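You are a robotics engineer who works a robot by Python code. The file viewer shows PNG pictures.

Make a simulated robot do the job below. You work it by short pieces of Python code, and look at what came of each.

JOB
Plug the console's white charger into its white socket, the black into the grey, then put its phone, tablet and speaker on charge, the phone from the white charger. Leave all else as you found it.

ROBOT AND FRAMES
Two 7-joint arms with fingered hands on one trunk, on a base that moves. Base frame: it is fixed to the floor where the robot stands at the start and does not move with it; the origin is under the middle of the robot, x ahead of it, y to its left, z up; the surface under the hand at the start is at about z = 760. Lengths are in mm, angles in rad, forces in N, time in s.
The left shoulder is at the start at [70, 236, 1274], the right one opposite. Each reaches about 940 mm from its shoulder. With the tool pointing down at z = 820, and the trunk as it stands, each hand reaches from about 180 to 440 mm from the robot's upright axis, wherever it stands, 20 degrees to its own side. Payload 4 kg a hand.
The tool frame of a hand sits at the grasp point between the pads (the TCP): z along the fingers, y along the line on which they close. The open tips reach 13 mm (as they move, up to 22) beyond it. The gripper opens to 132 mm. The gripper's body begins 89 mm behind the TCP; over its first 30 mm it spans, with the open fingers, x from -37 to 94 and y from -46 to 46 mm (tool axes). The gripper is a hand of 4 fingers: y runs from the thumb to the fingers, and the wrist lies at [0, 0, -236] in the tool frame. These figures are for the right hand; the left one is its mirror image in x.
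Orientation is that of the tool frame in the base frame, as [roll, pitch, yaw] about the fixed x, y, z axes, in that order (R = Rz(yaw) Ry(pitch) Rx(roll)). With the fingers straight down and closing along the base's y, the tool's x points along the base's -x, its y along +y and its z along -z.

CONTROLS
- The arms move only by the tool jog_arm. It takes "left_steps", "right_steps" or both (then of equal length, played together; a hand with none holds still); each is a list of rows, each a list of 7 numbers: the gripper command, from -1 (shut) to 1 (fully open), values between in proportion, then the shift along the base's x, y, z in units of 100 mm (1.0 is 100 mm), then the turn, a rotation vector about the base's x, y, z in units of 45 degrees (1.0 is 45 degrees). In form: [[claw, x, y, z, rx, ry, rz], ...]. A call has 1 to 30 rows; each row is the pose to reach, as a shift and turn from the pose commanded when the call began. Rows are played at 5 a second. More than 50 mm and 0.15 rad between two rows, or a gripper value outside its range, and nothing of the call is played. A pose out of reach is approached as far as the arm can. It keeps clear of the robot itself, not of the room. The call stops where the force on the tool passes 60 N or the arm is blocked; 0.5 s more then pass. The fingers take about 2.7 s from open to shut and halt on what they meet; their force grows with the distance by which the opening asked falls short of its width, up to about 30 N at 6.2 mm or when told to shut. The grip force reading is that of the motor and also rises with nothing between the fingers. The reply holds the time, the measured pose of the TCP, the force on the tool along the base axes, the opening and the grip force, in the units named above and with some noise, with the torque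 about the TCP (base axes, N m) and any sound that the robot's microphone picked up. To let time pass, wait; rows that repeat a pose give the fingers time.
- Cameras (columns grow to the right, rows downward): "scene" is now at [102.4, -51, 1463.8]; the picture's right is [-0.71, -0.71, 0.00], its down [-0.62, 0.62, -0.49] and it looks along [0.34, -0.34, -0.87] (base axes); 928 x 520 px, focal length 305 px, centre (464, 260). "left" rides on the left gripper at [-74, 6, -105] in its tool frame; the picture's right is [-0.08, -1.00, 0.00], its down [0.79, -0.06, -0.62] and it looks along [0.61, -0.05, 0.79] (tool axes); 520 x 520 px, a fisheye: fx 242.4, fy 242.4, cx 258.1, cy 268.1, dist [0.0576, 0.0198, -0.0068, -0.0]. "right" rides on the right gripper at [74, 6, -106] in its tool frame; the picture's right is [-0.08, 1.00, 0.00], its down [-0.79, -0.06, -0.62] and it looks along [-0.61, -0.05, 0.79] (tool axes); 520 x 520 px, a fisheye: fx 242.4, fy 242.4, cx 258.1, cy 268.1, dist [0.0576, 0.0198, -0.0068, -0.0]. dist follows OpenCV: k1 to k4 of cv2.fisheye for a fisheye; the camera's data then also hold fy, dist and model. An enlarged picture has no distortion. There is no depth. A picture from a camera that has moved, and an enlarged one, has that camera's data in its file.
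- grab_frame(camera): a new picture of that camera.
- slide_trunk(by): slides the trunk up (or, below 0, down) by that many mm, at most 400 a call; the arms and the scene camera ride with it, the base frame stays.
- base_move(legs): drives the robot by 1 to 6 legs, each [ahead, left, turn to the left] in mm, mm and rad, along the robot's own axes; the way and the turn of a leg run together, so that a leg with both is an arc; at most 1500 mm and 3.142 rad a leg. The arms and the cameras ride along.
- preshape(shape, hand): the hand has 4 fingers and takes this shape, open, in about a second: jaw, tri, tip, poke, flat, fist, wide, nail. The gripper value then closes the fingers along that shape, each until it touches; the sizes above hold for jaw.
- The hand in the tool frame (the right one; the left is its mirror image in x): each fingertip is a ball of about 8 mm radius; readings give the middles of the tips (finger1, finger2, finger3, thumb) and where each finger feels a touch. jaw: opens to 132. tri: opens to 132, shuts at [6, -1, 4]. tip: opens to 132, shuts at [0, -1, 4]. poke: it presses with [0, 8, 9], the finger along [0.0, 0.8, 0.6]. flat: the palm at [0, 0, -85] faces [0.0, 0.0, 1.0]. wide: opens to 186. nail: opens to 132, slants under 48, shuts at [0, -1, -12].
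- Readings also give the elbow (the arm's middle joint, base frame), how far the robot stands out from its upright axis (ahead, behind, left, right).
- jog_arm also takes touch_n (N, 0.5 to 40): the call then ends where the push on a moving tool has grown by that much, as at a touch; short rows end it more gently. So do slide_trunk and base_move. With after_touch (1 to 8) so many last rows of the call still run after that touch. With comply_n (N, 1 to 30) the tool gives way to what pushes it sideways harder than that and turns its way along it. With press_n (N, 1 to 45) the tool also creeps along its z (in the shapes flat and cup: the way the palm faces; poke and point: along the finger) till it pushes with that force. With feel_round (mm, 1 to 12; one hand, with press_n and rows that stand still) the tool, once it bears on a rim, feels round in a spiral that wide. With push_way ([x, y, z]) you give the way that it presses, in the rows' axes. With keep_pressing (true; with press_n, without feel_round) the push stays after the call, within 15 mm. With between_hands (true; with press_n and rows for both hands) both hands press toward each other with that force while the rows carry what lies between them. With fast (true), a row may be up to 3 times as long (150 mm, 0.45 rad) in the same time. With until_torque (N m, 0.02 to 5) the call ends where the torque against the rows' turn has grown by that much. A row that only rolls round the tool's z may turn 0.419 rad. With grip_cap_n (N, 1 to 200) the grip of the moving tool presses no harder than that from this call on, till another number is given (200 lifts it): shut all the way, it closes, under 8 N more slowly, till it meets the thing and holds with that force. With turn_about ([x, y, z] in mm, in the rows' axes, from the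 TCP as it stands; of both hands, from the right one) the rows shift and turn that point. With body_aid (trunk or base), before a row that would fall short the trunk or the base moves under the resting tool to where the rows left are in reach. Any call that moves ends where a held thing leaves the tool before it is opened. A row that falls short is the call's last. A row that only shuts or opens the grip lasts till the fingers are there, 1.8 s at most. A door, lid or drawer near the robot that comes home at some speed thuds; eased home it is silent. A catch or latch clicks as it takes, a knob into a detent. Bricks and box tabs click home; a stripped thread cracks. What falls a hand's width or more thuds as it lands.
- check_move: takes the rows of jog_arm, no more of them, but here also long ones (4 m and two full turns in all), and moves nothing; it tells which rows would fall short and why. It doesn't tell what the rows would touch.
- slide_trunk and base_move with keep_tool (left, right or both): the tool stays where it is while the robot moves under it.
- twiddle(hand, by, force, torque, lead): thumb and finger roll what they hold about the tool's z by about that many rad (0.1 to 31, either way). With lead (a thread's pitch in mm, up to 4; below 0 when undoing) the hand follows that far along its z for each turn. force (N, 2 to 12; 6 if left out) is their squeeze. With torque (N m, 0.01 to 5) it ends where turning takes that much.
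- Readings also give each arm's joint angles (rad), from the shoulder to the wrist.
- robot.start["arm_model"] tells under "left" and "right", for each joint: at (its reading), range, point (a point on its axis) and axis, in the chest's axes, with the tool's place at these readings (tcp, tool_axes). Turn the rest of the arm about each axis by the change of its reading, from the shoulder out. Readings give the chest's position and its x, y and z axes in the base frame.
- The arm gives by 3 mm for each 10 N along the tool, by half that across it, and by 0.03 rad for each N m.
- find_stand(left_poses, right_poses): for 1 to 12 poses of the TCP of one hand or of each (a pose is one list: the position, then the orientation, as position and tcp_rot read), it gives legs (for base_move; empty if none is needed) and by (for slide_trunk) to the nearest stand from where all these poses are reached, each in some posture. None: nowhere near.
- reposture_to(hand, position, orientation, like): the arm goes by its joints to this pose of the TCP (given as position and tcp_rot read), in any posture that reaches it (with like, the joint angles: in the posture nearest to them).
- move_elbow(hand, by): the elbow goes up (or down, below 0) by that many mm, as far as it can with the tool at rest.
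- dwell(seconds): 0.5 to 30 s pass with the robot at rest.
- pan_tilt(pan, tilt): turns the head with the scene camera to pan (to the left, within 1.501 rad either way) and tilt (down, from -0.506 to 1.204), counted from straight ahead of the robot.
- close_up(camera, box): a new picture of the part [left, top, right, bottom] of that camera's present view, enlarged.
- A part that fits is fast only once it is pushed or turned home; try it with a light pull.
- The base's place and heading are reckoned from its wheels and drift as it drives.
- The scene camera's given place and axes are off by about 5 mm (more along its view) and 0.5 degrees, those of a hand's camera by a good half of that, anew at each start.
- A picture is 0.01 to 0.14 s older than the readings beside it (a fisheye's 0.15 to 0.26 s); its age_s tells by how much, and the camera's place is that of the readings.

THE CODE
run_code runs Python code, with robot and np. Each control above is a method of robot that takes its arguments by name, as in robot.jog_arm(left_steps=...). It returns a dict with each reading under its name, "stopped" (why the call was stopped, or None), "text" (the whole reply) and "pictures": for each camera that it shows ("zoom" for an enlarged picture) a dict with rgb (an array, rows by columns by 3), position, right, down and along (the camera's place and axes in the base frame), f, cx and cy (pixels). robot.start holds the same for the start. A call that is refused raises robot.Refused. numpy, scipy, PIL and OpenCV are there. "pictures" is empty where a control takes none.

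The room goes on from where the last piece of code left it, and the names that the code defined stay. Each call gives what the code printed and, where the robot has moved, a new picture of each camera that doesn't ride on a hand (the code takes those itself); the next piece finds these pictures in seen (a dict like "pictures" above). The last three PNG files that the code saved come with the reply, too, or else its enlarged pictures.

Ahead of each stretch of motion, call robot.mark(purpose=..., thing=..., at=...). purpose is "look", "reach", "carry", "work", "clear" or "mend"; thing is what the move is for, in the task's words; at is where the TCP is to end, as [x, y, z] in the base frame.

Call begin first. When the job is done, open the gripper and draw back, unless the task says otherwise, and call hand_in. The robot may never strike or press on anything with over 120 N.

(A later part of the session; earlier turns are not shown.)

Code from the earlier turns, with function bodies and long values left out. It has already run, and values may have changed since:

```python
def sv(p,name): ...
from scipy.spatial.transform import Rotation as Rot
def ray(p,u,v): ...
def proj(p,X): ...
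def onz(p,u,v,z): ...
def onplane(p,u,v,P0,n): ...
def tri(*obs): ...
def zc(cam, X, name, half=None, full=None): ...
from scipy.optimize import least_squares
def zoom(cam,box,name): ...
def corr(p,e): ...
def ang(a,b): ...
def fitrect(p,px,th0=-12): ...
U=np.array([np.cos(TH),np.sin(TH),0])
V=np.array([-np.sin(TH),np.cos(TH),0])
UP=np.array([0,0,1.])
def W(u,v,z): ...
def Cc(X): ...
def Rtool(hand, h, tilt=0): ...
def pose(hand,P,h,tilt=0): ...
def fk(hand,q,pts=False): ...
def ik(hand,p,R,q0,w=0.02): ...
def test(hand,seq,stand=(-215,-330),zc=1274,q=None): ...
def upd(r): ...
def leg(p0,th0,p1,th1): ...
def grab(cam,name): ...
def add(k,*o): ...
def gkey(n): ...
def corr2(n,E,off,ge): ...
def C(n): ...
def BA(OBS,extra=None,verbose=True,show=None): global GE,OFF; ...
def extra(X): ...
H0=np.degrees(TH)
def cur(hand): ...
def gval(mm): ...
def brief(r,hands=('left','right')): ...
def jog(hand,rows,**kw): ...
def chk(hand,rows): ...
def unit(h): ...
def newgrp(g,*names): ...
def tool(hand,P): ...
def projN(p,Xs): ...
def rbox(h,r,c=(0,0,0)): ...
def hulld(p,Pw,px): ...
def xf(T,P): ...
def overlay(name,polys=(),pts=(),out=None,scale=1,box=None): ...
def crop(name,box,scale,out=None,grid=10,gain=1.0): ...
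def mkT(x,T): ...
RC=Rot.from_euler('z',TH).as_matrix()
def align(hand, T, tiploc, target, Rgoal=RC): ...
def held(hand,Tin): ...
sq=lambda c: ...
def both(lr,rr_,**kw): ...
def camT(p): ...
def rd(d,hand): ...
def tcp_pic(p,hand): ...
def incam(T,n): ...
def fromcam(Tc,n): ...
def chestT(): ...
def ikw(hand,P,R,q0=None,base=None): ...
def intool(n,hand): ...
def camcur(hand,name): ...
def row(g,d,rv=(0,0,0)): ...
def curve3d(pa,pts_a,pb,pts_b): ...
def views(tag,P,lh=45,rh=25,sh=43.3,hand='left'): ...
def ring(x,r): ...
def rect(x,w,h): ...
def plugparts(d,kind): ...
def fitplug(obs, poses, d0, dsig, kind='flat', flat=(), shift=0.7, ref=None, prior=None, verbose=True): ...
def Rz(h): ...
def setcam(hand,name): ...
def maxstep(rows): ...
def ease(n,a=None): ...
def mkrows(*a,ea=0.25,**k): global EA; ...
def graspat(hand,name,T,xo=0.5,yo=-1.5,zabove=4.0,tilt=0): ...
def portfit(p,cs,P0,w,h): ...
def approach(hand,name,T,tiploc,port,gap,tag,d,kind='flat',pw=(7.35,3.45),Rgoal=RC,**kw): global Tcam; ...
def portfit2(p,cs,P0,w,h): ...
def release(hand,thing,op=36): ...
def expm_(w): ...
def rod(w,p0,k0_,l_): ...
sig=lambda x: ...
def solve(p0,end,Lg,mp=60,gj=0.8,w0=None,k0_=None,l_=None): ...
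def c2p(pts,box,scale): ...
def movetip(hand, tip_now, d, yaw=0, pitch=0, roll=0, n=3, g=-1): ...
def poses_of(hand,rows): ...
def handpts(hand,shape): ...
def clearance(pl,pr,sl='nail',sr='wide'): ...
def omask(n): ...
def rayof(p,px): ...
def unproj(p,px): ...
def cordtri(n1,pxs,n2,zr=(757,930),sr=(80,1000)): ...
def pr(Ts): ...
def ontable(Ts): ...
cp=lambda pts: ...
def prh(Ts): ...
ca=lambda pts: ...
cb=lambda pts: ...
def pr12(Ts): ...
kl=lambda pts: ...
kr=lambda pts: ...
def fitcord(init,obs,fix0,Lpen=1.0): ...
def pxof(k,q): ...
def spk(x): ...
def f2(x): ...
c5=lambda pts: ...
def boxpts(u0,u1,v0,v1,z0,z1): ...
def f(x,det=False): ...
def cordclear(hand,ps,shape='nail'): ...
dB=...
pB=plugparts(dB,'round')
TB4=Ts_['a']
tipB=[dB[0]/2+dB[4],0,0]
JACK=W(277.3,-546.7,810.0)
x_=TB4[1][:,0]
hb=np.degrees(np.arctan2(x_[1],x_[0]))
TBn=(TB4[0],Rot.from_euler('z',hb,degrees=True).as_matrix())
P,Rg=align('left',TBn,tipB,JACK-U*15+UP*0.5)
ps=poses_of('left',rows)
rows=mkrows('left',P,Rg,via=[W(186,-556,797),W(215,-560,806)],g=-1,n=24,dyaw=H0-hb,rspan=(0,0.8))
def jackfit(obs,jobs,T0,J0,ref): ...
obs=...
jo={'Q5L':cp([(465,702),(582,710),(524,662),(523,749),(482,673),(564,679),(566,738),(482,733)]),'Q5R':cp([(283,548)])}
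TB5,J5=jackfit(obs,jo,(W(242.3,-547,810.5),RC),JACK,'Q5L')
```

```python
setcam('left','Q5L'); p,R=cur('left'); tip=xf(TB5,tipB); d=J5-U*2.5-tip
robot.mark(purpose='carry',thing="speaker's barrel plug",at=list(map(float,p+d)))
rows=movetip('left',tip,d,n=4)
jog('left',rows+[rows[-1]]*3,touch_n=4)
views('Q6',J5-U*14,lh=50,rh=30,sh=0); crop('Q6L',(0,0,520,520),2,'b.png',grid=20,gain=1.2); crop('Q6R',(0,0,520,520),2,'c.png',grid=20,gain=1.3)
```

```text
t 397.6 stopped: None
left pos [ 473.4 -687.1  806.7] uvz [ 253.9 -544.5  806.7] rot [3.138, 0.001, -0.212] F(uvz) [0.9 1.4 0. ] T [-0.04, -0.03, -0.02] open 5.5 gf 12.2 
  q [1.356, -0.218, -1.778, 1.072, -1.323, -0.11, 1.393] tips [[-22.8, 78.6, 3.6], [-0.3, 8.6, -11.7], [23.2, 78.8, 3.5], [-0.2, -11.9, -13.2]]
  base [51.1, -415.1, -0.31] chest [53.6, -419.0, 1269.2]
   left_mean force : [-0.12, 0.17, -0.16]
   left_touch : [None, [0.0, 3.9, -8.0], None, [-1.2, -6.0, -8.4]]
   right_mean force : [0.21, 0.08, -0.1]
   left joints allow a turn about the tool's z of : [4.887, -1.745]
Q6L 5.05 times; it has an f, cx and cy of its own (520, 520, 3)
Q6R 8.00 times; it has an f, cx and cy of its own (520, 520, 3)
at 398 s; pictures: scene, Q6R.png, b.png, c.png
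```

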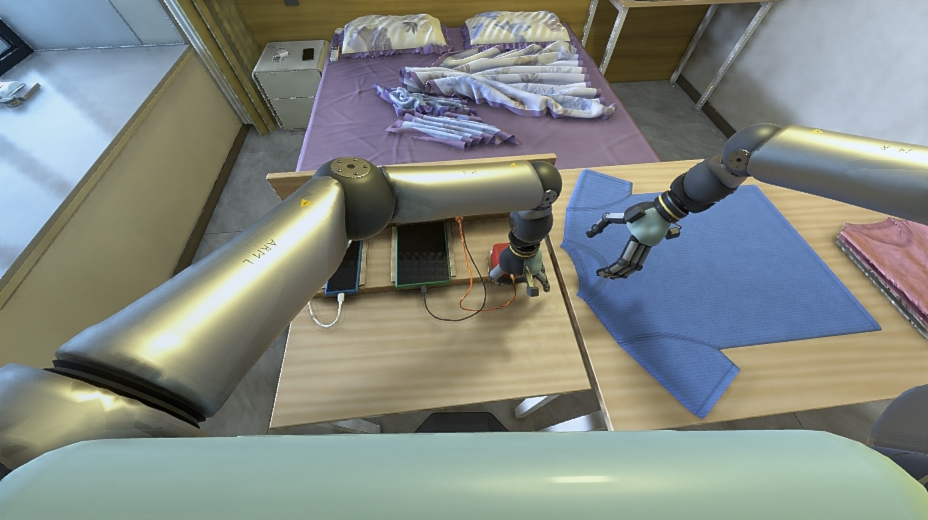

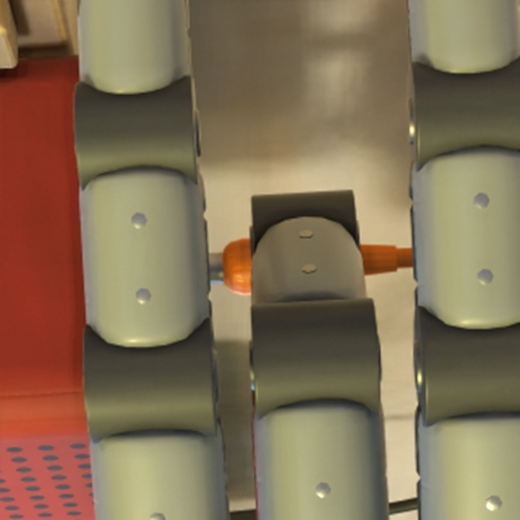

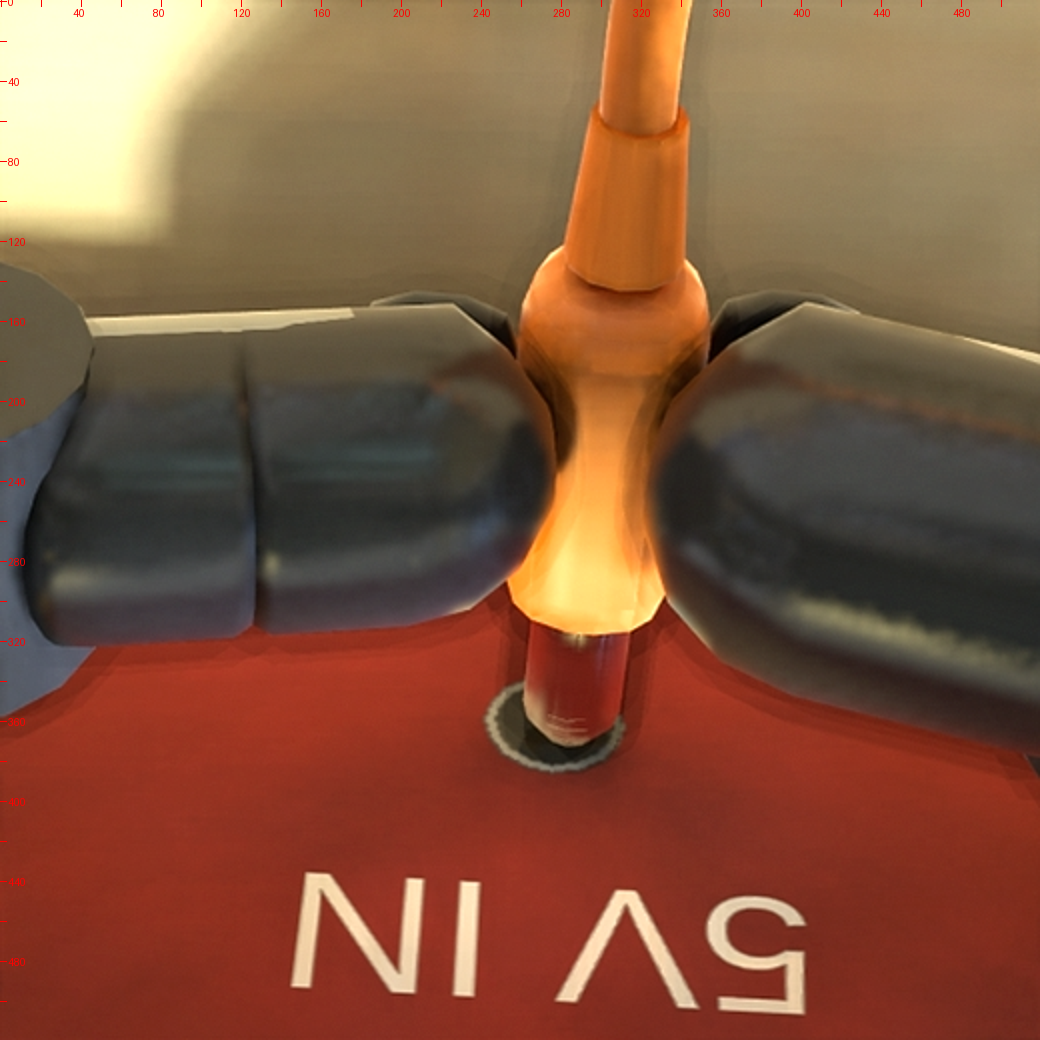

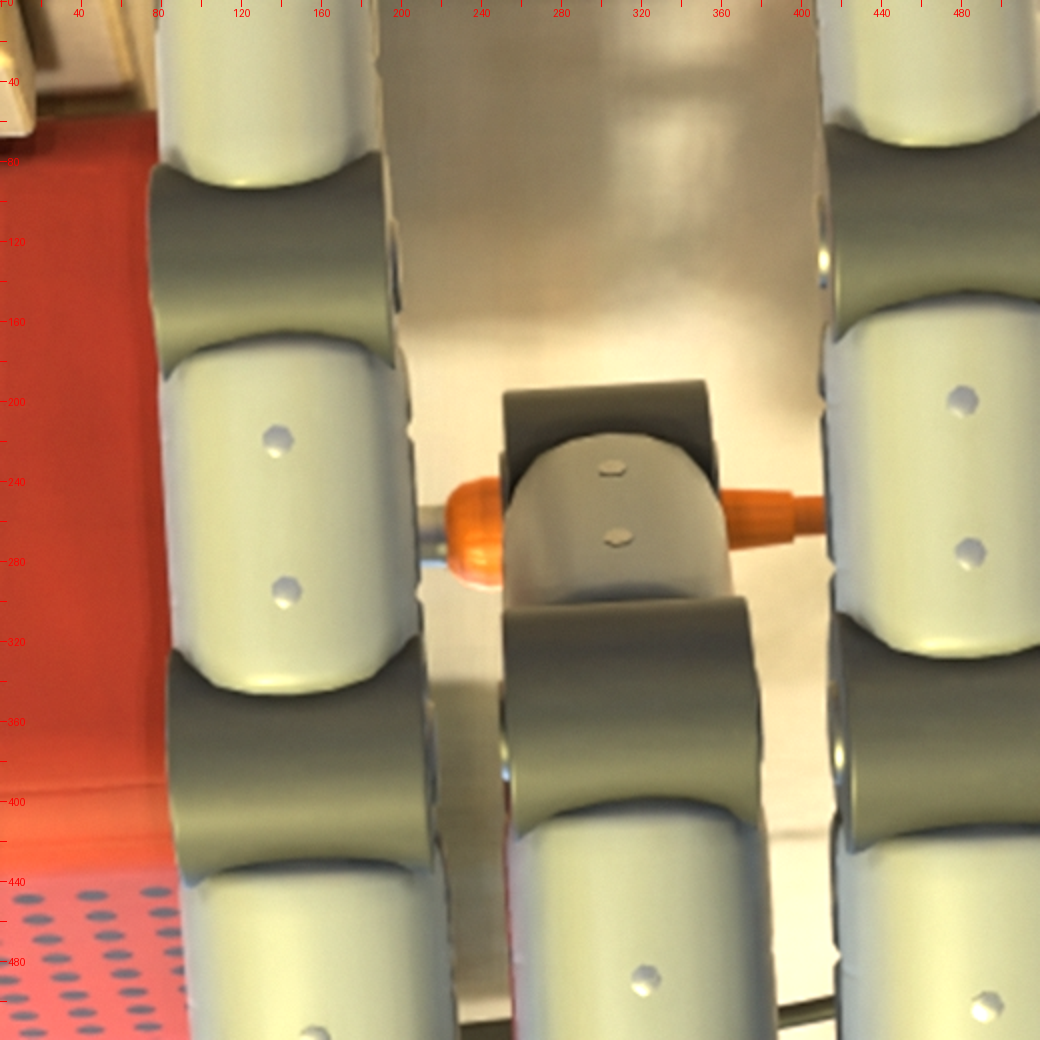

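```python
a5,a6=C('Q5R'),C('Q6R')
d5=unproj(a5,cp([(107,908)])[0]); d6=unproj(a6,cp([(156,892)])[0]); j6=unproj(a5,cp([(283,548)])[0])+d6-d5
jpx=proj(a6,a6['position']+j6*300); print(jpx*2, d6-d5)
obs={'Q6L':{'B':cp([(560,247),(537,270),(523,305),(517,355),(508,578),(514,601),(533,621),(580,633),(630,632),(650,620),(665,595),(709,340),(706,290),(688,262)]),
 'M':cp([(530,635),(524,698),(531,722),(570,746),(603,736),(619,708),(628,645)]),
 'S':cp([(594,112),(579,180),(565,250),(690,125),(688,195),(685,262),(642,291)])},
 'Q6R':{'B':cp([(492,477),(462,482),(448,500),(450,565),(470,583),(495,586)]),'M':cp([(432,506),(432,568)]),'S':cp([(735,490),(785,491),(738,549),(786,544),(794,517)])}}
jo={'Q6L':cp([(485,718),(493,698),(515,684),(500,751),(553,772),(600,762),(624,732)]),'Q6R':[tuple(jpx)]}
TB6,J6=jackfit(obs,jo,(W(254,-545,810),RC),J5,'Q6L')
```

```text
[331. 531.] [0. 0. 0.]
[[-0.7, 1.0, -0.5, 0.2, -0.8, 1.6, 0.7, -2.4, 0.6, 1.9, -0.2, -1.2, 0.8, -1.2], [-0.1, -0.3, -0.3, 0.1, 0.5, -0.5, -0.3], [-0.5, 0.3, 0.4, -0.1, 0.4, 0.3, -1.2], [0.8, 1.8, -0.2, -0.6, -0.2, -0.2], [-0.5, 0.6], [-0.4, -0.3, -0.0, 0.7, -0.5], [0.4, 0.3, -0.9, 0.1, -0.3, -0.3, 0.4], [-0.0, -0.0], [1.2, -0.3, -1.3], [0.1], [0.1, 0.6, 0.4]]
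plug [ 254.5 -541.8  811.7] rpy [-0.   0.1 -0.4] tip [ 274.6 -541.9  811.7] jack [ 275.5 -542.7  811.1] r 3.940242680378279 J-tip [ 1.  -0.8 -0.6] {'Q6L': array([0., 0., 0.]), 'Q6R': array([ 2.4, -0.2, -2.6])}
at 398 s; pictures: none, as the robot has not moved
```

```python
p,R=cur('left'); robot.mark(purpose='work',thing="barrel plug into the speaker",at=list(map(float,p+U*10)))
dd=-V*0.8-UP*0.5
jog('left',[row(-1,dd),row(-1,dd+U*0.5)]+[row(-1,dd+U*1)]*6,press_n=4,push_way=list(map(float,U)))
views('Q7',J5-U*12,lh=50,rh=30,sh=0); crop('Q7L',(0,0,520,520),2,'b.png',grid=20,gain=1.2); crop('Q7R',(0,0,520,520),2,'c.png',grid=20,gain=1.3)
```

```text
t 399.4 stopped: None
left pos [ 475.7 -689.2  807.8] uvz [ 256.6 -546.1  807.8] rot [3.138, 0.001, -0.212] F(uvz) [-3.4  1.   1.3] T [-0.02, -0.05, 0.07] open 5.2 gf 12.3 
  q [1.358, -0.229, -1.78, 1.047, -1.319, -0.101, 1.377] tips [[-22.8, 78.6, 3.6], [-0.3, 8.6, -11.7], [23.2, 78.8, 3.5], [-0.2, -11.9, -13.2]]
  base [51.0, -415.1, -0.31] chest [53.1, -418.7, 1269.2]
   left_mean force : [-3.06, 1.96, 0.08]
   left_touch : [None, [-0.8, 4.0, -7.7], None, [1.0, -5.5, -6.4]]
   right_mean force : [-0.01, -0.17, 0.12]
   left joints allow a turn about the tool's z of : [4.887, -1.745]
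Q7L 5.05 times; it has an f, cx and cy of its own (520, 520, 3)
Q7R 8.00 times; it has an f, cx and cy of its own (520, 520, 3)
at 399 s; pictures: scene, Q7R.png, b.png, c.png
```

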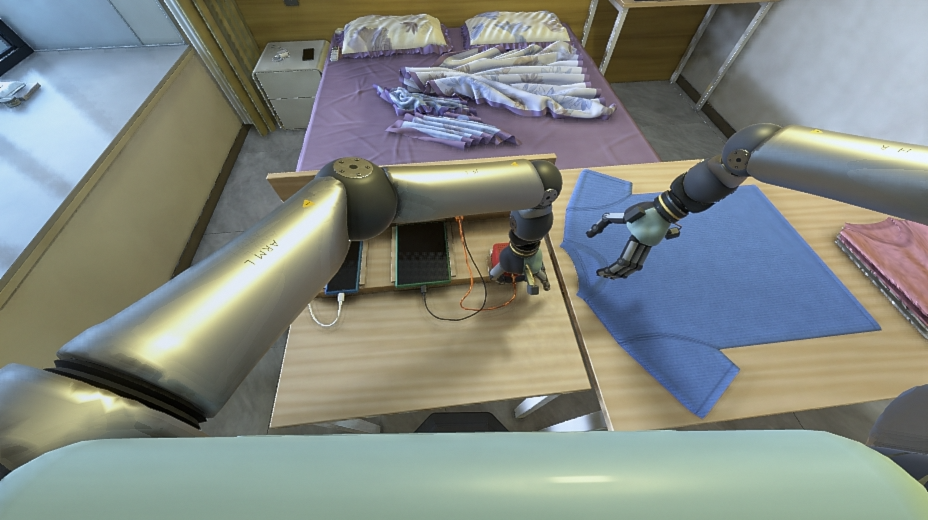

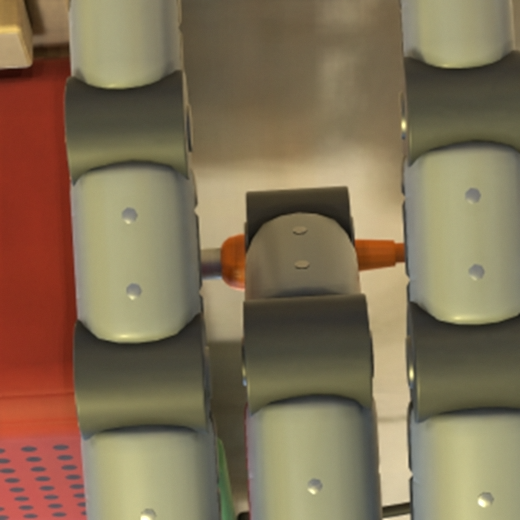

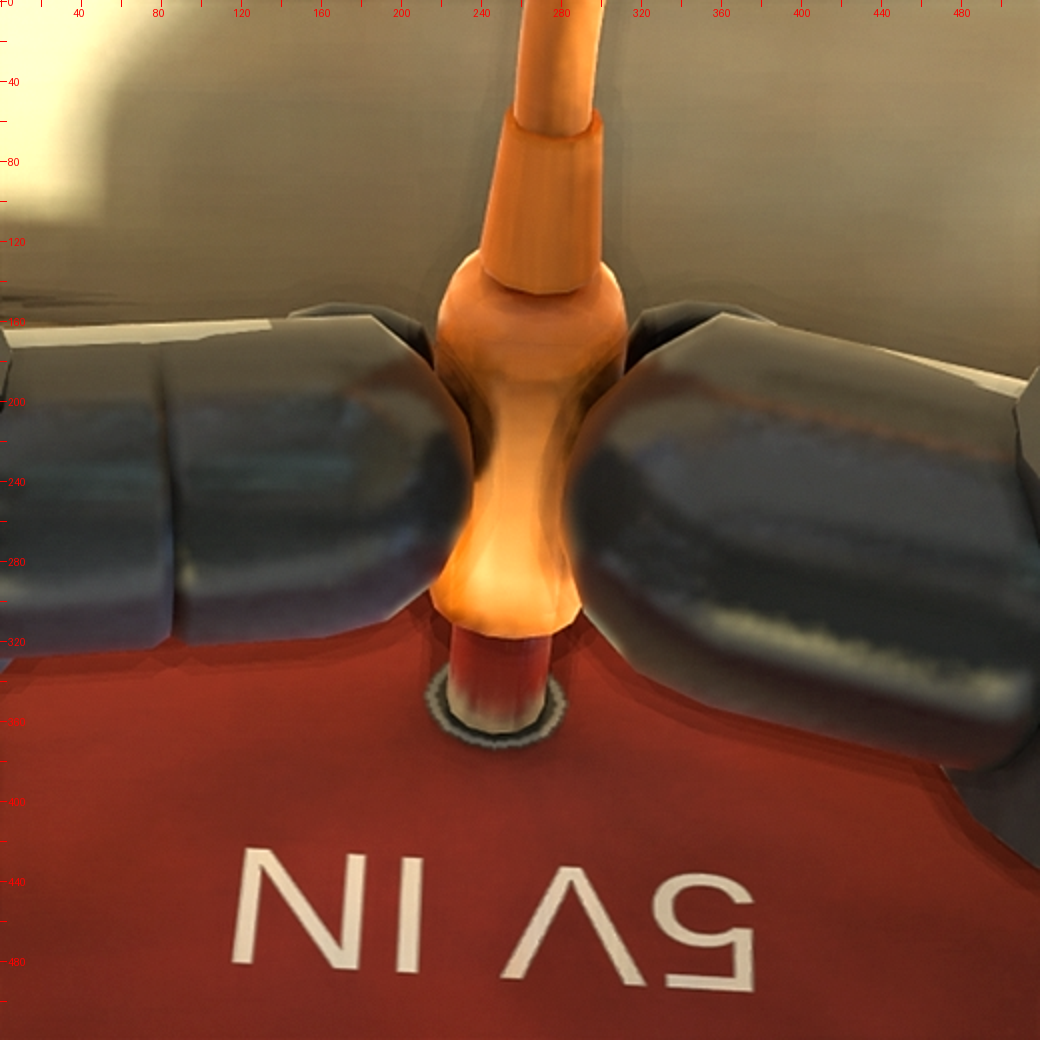

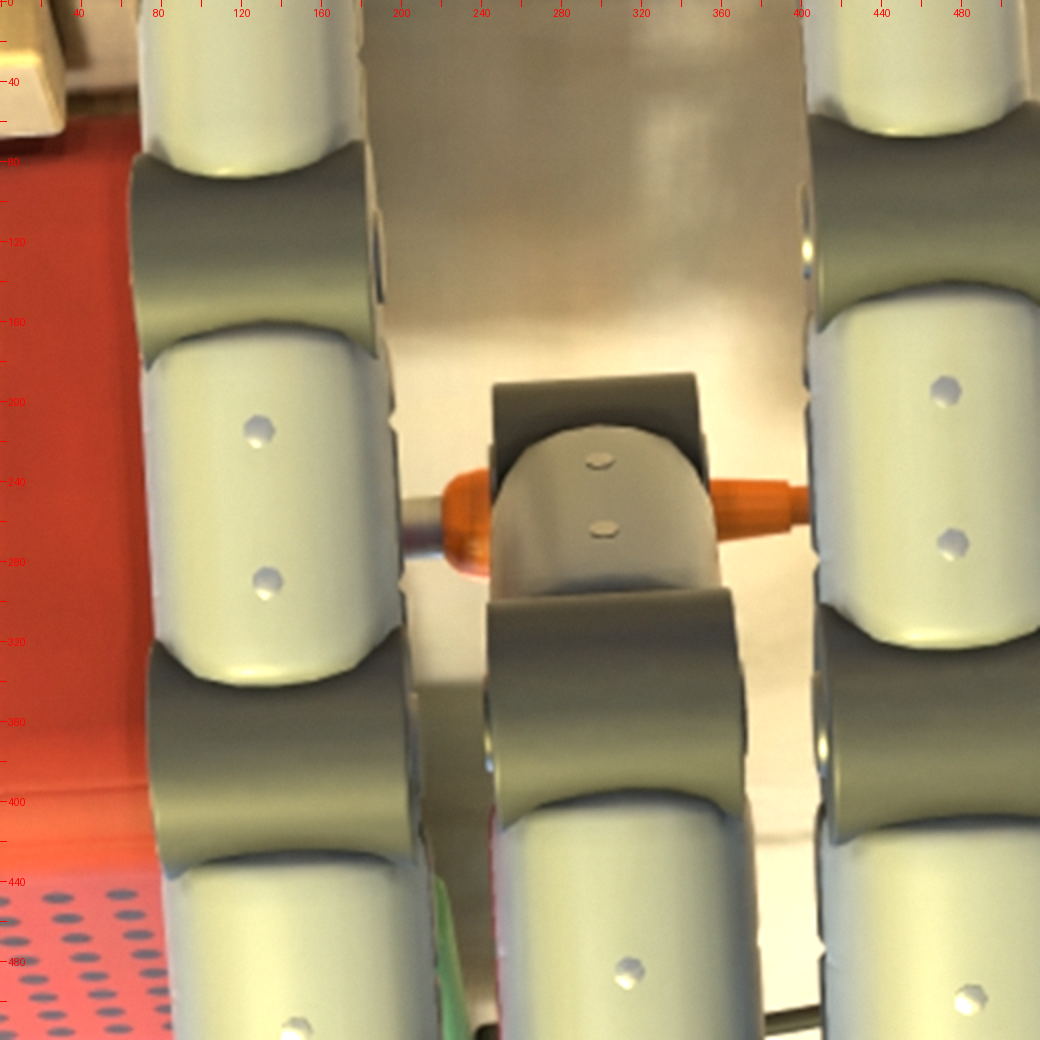

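```python
jog('left',[row(-1,V*0.2+UP*0.2)]*2,press_n=5,push_way=list(map(float,U)),grip_cap_n=18)
r=jog('left',[row(-1,V*0.2+UP*0.3)]*7,press_n=11,push_way=list(map(float,U)))
views('Q8',J5-U*10,lh=50,rh=30,sh=0); crop('Q8L',(0,0,520,520),2,'b.png',grid=20,gain=1.2); crop('Q8R',(0,0,520,520),2,'c.png',grid=20,gain=1.3)
```

```text
t 400.0 stopped: None
left pos [ 476.  -689.3  807.9] uvz [ 256.9 -546.2  807.9] rot [3.138, 0.001, -0.212] F(uvz) [-3.7  1.2  1.1] T [-0.05, -0.03, 0.02] open 4.2 gf 17.6 
  q [1.358, -0.229, -1.782, 1.044, -1.319, -0.099, 1.375] tips [[-22.8, 78.6, 3.6], [-0.3, 8.6, -11.7], [23.2, 78.8, 3.5], [-0.2, -11.9, -13.2]]
  base [51.1, -415.1, -0.31] chest [51.7, -418.0, 1270.5]
   left_touch : [None, [-1.0, 4.2, -6.7], None, [1.2, -6.1, -7.2]]
   left joints allow a turn about the tool's z of : [4.887, -1.745]
t 401.6 stopped: None
left pos [ 479.7 -690.3  808.2] uvz [ 260.8 -546.4  808.2] rot [3.137, 0.003, -0.206] F(uvz) [-7.9  0.9  0.5] T [-0.01, -0.08, 0.03] open 4.0 gf 17.9 
  q [1.36, -0.236, -1.782, 1.014, -1.319, -0.087, 1.361] tips [[-22.8, 78.6, 3.6], [-0.3, 8.6, -11.7], [23.2, 78.8, 3.5], [0.0, -12.7, -11.8]]
  base [51.0, -415.1, -0.31] chest [52.2, -418.7, 1270.0]
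   left_mean force : [-7.35, 2.43, 0.64]
   left_touch : [None, [0.2, 3.0, -5.4], None, [1.5, -6.7, -4.8]]
   right_mean force : [-0.23, 0.14, -0.1]
   left joints allow a turn about the tool's z of : [4.712, -1.745]
Q8L 5.06 times; it has an f, cx and cy of its own (520, 520, 3)
Q8R 8.00 times; it has an f, cx and cy of its own (520, 520, 3)
at 402 s; pictures: scene, Q8R.png, b.png, c.png
```

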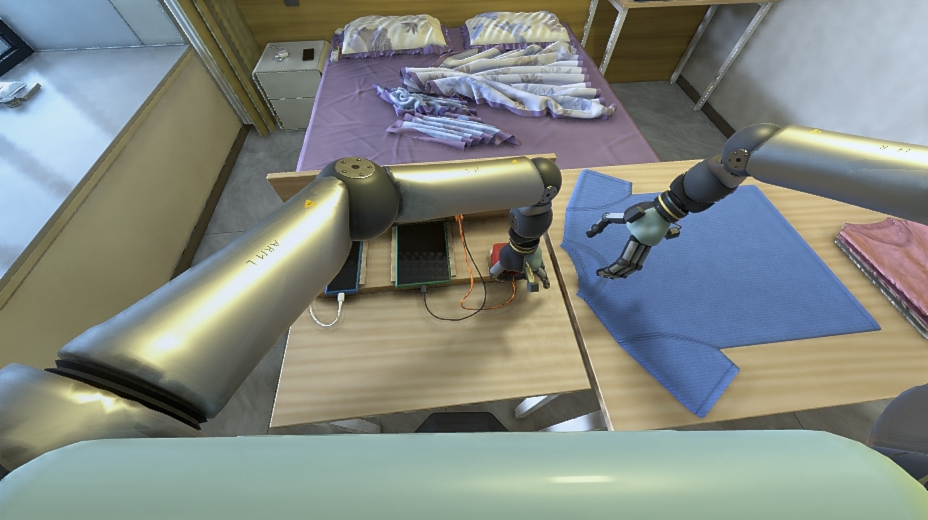

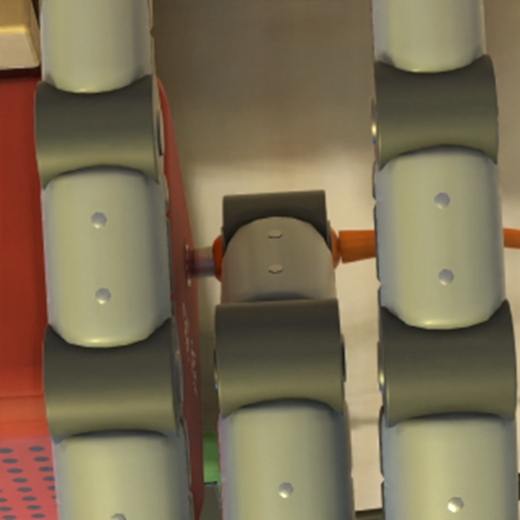

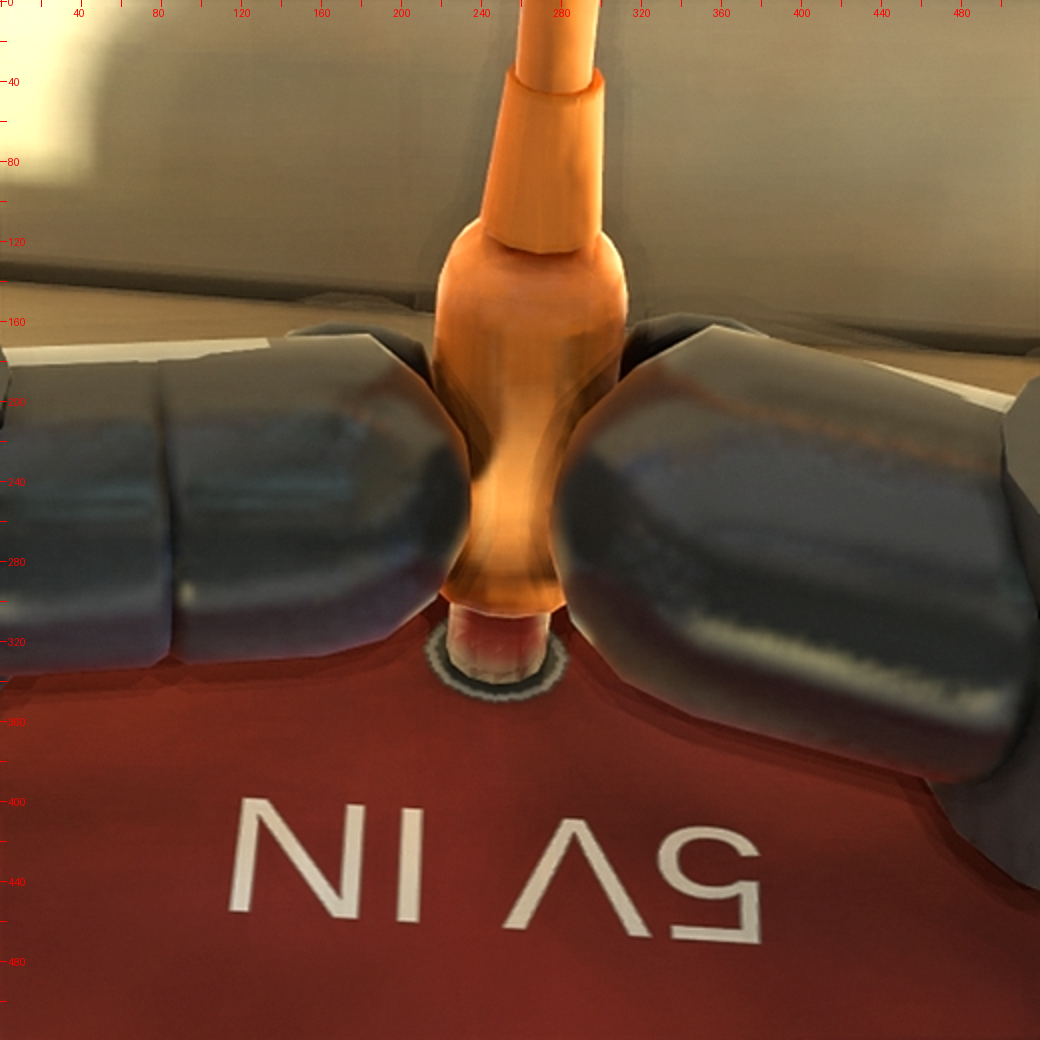

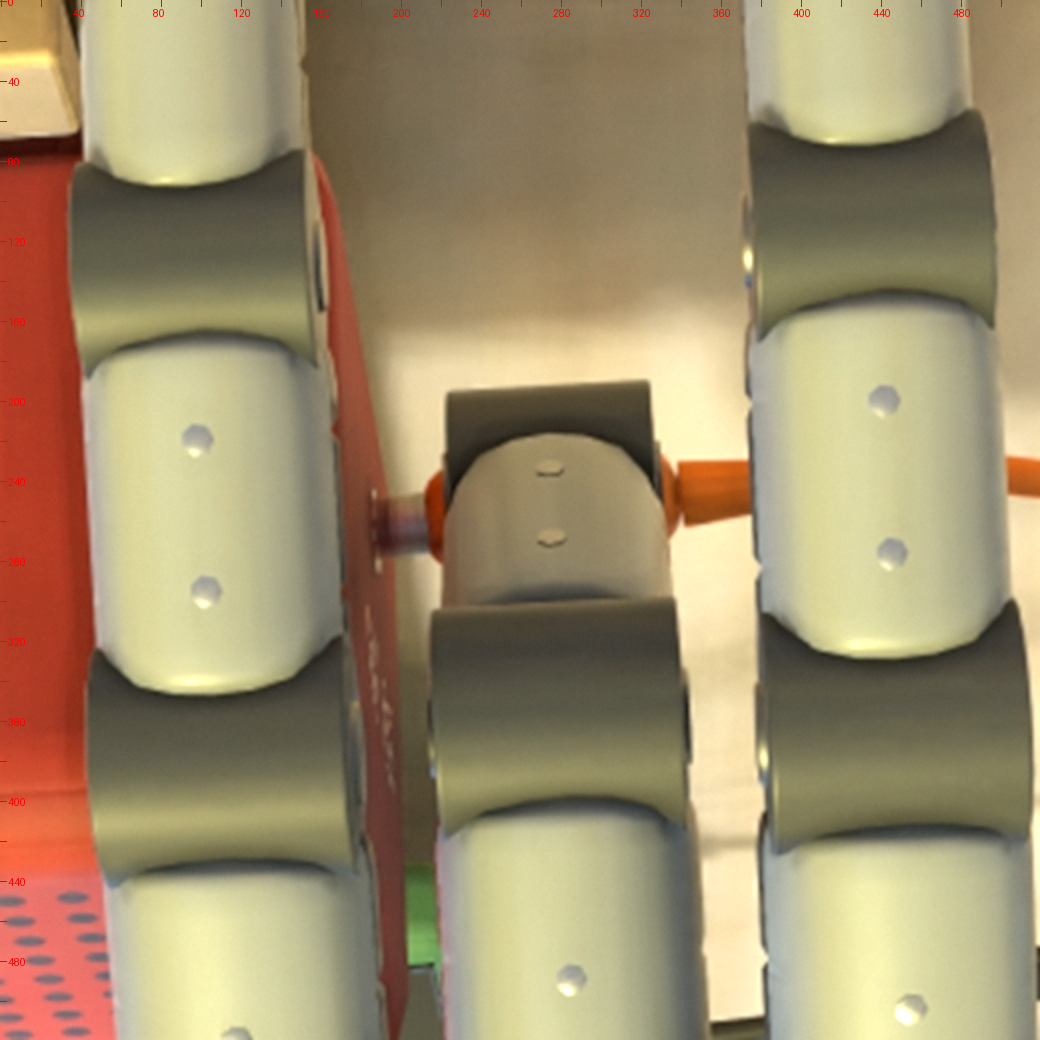

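```python
obs={'Q8L':{'B':cp([(478,217),(455,237),(440,270),(433,330),(443,597),(462,606),(500,615),(548,616),(565,607),(619,365),(627,300),(624,260),(606,233)]),
 'M':cp([(450,610),(448,640),(549,625),(545,655)]),
 'S':cp([(508,70),(495,145),(481,222),(604,82),(603,160),(601,232),(556,254)])},
 'Q8R':{'B':cp([(440,472),(427,490),(427,540),(440,561),(665,458),(678,475),(679,515),(672,533)]),'M':cp([(410,494),(410,553)]),'S':cp([(690,461),(745,461),(692,524),(745,516)])}}
jo={'Q8L':cp([(426,657),(433,636),(448,621),(440,682),(497,702),(548,690),(570,660),(562,635)]),'Q8R':cp([(375,531)])}
TB8,J8=jackfit(obs,jo,(W(259,-545,810),RC),J6,'Q8L')
setcam('left','Q8L'); p,R=cur('left'); print('tcp_pic',Cc(p))
for z in (815,817,819): print(z,[Cc(onz(C('Q8L'),*cp([q])[0],z)) for q in [(305,497),(745,530)]])
```

```text
[[-1.0, 1.2, 0.1, 0.8, 1.1, -1.0, -1.9, 1.3, 1.7, -0.6, -0.8, 1.6, -1.0], [0.1, -0.2, -0.1, -0.3], [0.0, -0.1, 0.1, -0.1, 0.6, 0.9, -0.5], [0.1, -0.3, -0.4, -0.9, -0.7, 0.8, -0.4, -1.0], [-0.8, -0.8], [0.0, -0.9, -0.6, 0.3], [1.0, -0.7, -0.8, 1.1, -0.7, -1.5, 0.2, 1.2], [0.3, -0.3], [1.3, 0.8, -0.4], [0.1], [-0.1, -0.6, -0.4]]
plug [ 260.  -545.6  808.5] rpy [-0.  -2.8  0.5] tip [ 280.  -545.4  809.4] jack [ 275.6 -545.4  809.5] r 3.942445754662909 J-tip [-4.4  0.1  0. ] {'Q8L': array([0., 0., 0.]), 'Q8R': array([ 2.2,  2.2, -0.7])}
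tcp_pic [ 258.8 -546.9  807.5]
815 [array([ 261.2, -556.3,  815. ]), array([ 261.2, -534.2,  815. ])]
817 [array([ 259.6, -556.2,  817. ]), array([ 259.6, -534.6,  817. ])]
819 [array([ 258. , -556.2,  819. ]), array([ 258.1, -535. ,  819. ])]
at 402 s; pictures: none, as the robot has not moved
```

```python
pin=W(259.3,-545.4,817.3); dd=W(255.5,-545.6,808.5)-pin
robot.mark(purpose='mend',thing="barrel plug, slipping in the nails",at=list(map(float,p+dd)))
g=gval(17)
mv=movetip('left',pin,dd,roll=-4,n=3,g=g)
jog('left',[row(-1,-U*0.9),row(gval(9),-U*1.1),row(g,-U*1.1)]+[list(map(float,np.array(r_)+np.r_[0,-U*0.011,0,0,0])) for r_ in mv+[mv[-1]]*2],touch_n=6)
views('Q9',J5-U*14,lh=50,rh=30,sh=0); crop('Q9L',(0,0,520,520),2,'b.png',grid=20,gain=1.2); crop('Q9R',(0,0,520,520),2,'c.png',grid=20,gain=1.3)
```

```text
t 404.2 stopped: None
left pos [ 478.1 -689.7  798.8] uvz [ 259.1 -546.1  798.8] rot [3.066, -0.003, -0.207] F(uvz) [-0.9 -0.1  0.8] T [0.03, -0.02, 0.02] open 17.4 gf 0.1 
  q [1.333, -0.157, -1.763, 1.121, -1.251, -0.138, 1.374] tips [[-23.5, 102.6, -11.9], [0.4, 15.7, -10.6], [22.5, 102.0, -11.6], [0.1, -19.1, -12.0]]
  base [51.0, -415.1, -0.31] chest [52.1, -418.1, 1269.2]
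   left_mean force : [0.09, 0.0, -0.57]
   right_mean force : [0.21, 0.44, -0.12]
   left joints allow a turn about the tool's z of : [3.665, -1.745]
Q9L 5.05 times; it has an f, cx and cy of its own (520, 520, 3)
Q9R 8.00 times; it has an f, cx and cy of its own (520, 520, 3)
at 404 s; pictures: scene, Q9R.png, b.png, c.png
```

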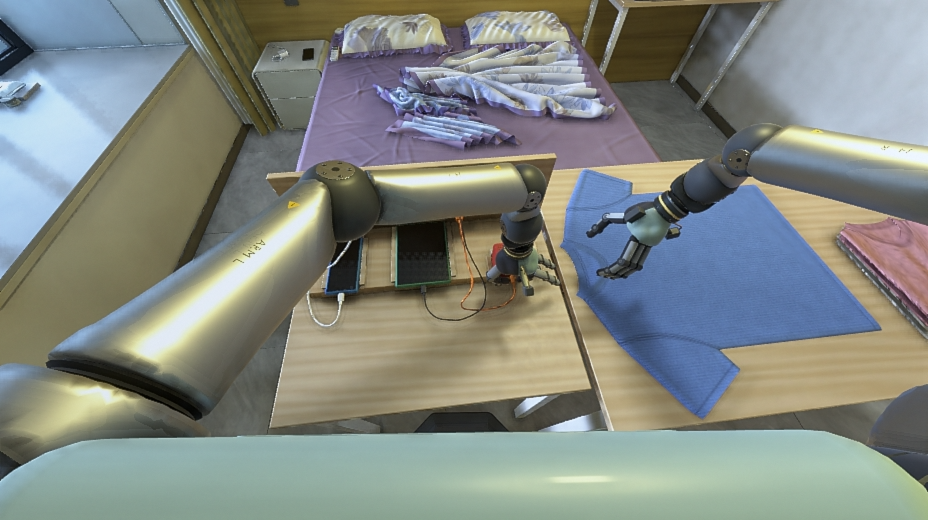

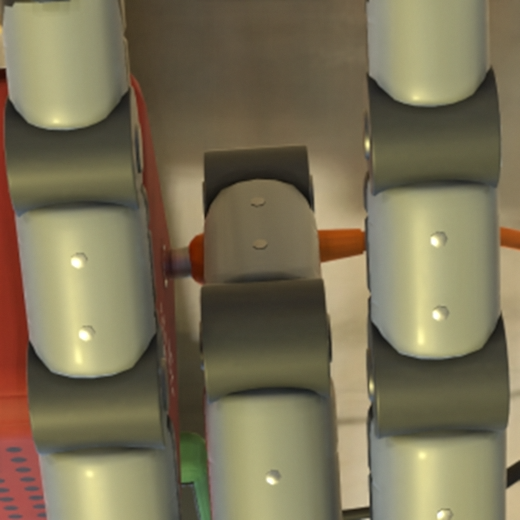

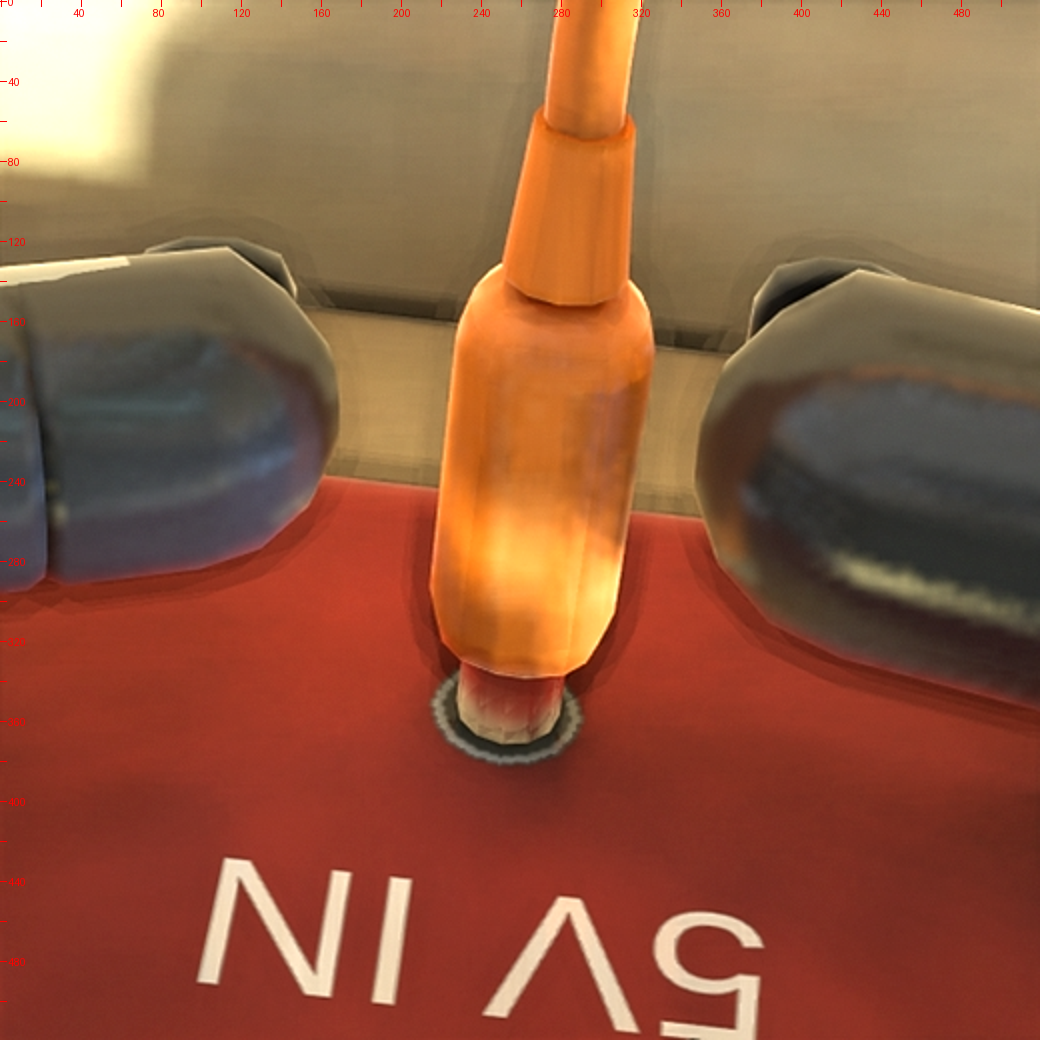

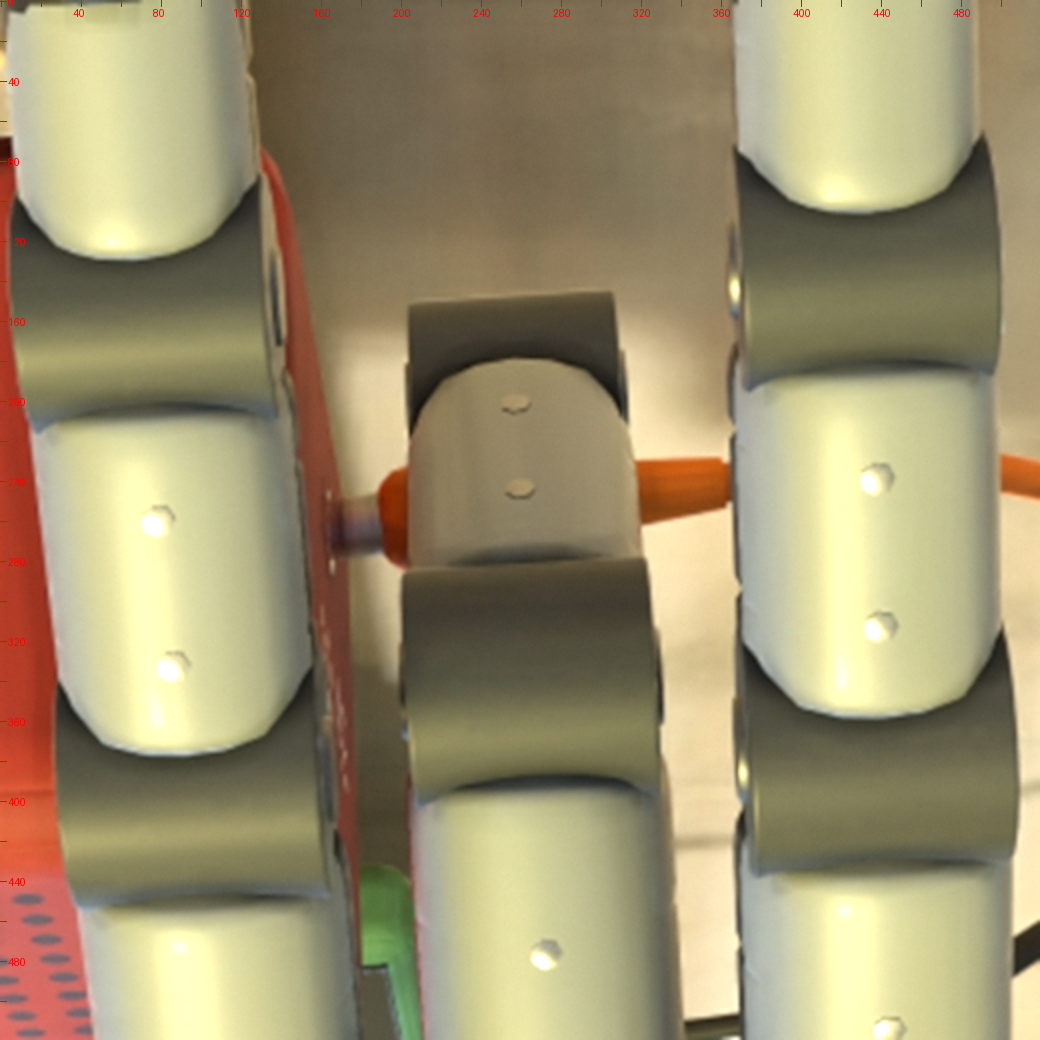

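```python
dd=-U*2.0+V*0.9
jog('left',[row(gval(15),dd),row(-1,dd),row(-1,dd),row(-1,dd)],grip_cap_n=14)
p,R=cur('left'); robot.mark(purpose='work',thing="barrel plug into the speaker",at=list(map(float,p+U*5)))
jog('left',[row(-1,UP*0.7),row(-1,UP*1.4)]+[row(-1,UP*1.4)]*3,press_n=5,push_way=list(map(float,U)),grip_cap_n=20)
views('Q10',J5-U*14,lh=50,rh=30,sh=0); crop('Q10L',(0,0,520,520),2,'b.png',grid=20,gain=1.2); crop('Q10R',(0,0,520,520),2,'c.png',grid=20,gain=1.3)
```

```text
t 405.9 stopped: None
left pos [ 477.9 -689.5  797.9] uvz [ 258.8 -546.   797.9] rot [3.066, -0.003, -0.207] F(uvz) [-0.7 -1.   0.2] T [-0.02, 0.0, -0.02] open 4.9 gf 13.7 
  q [1.332, -0.152, -1.763, 1.133, -1.253, -0.141, 1.379] tips [[-22.5, 92.8, -3.3], [0.0, 8.8, -10.3], [24.2, 90.5, -2.6], [0.3, -12.2, -13.1]]
  base [51.1, -415.1, -0.31] chest [52.2, -418.1, 1269.2]
   left_mean force : [0.08, -0.55, 0.31]
   left_touch : [None, [0.1, 4.5, -12.3], None, [0.2, -4.5, -12.6]]
   right_mean force : [-0.16, -0.11, 0.12]
   left joints allow a turn about the tool's z of : [3.665, -1.745]
t 407.1 stopped: None
left pos [ 478.1 -689.3  799.8] uvz [ 259.  -545.7  799.8] rot [3.066, -0.003, -0.209] F(uvz) [-5.6 -0.7 -1. ] T [-0.03, -0.07, -0.02] open 4.1 gf 20.6 
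  q [1.333, -0.152, -1.761, 1.129, -1.253, -0.138, 1.375] tips [[-22.4, 79.0, 2.7], [0.0, 8.8, -10.3], [23.2, 78.6, 3.2], [0.3, -12.2, -13.1]]
  base [51.0, -415.0, -0.31] chest [52.0, -418.0, 1270.4]
   left_mean force : [-5.09, 1.65, -0.92]
   left_touch : [None, [-0.1, 3.1, -12.3], None, [-0.3, -4.4, -13.2]]
   right_mean force : [0.2, 0.0, -0.13]
   left joints allow a turn about the tool's z of : [3.665, -1.745]
Q10L 5.06 times; it has an f, cx and cy of its own (520, 520, 3)
Q10R 8.00 times; it has an f, cx and cy of its own (520, 520, 3)
at 407 s; pictures: scene, Q10R.png, b.png, c.png
```

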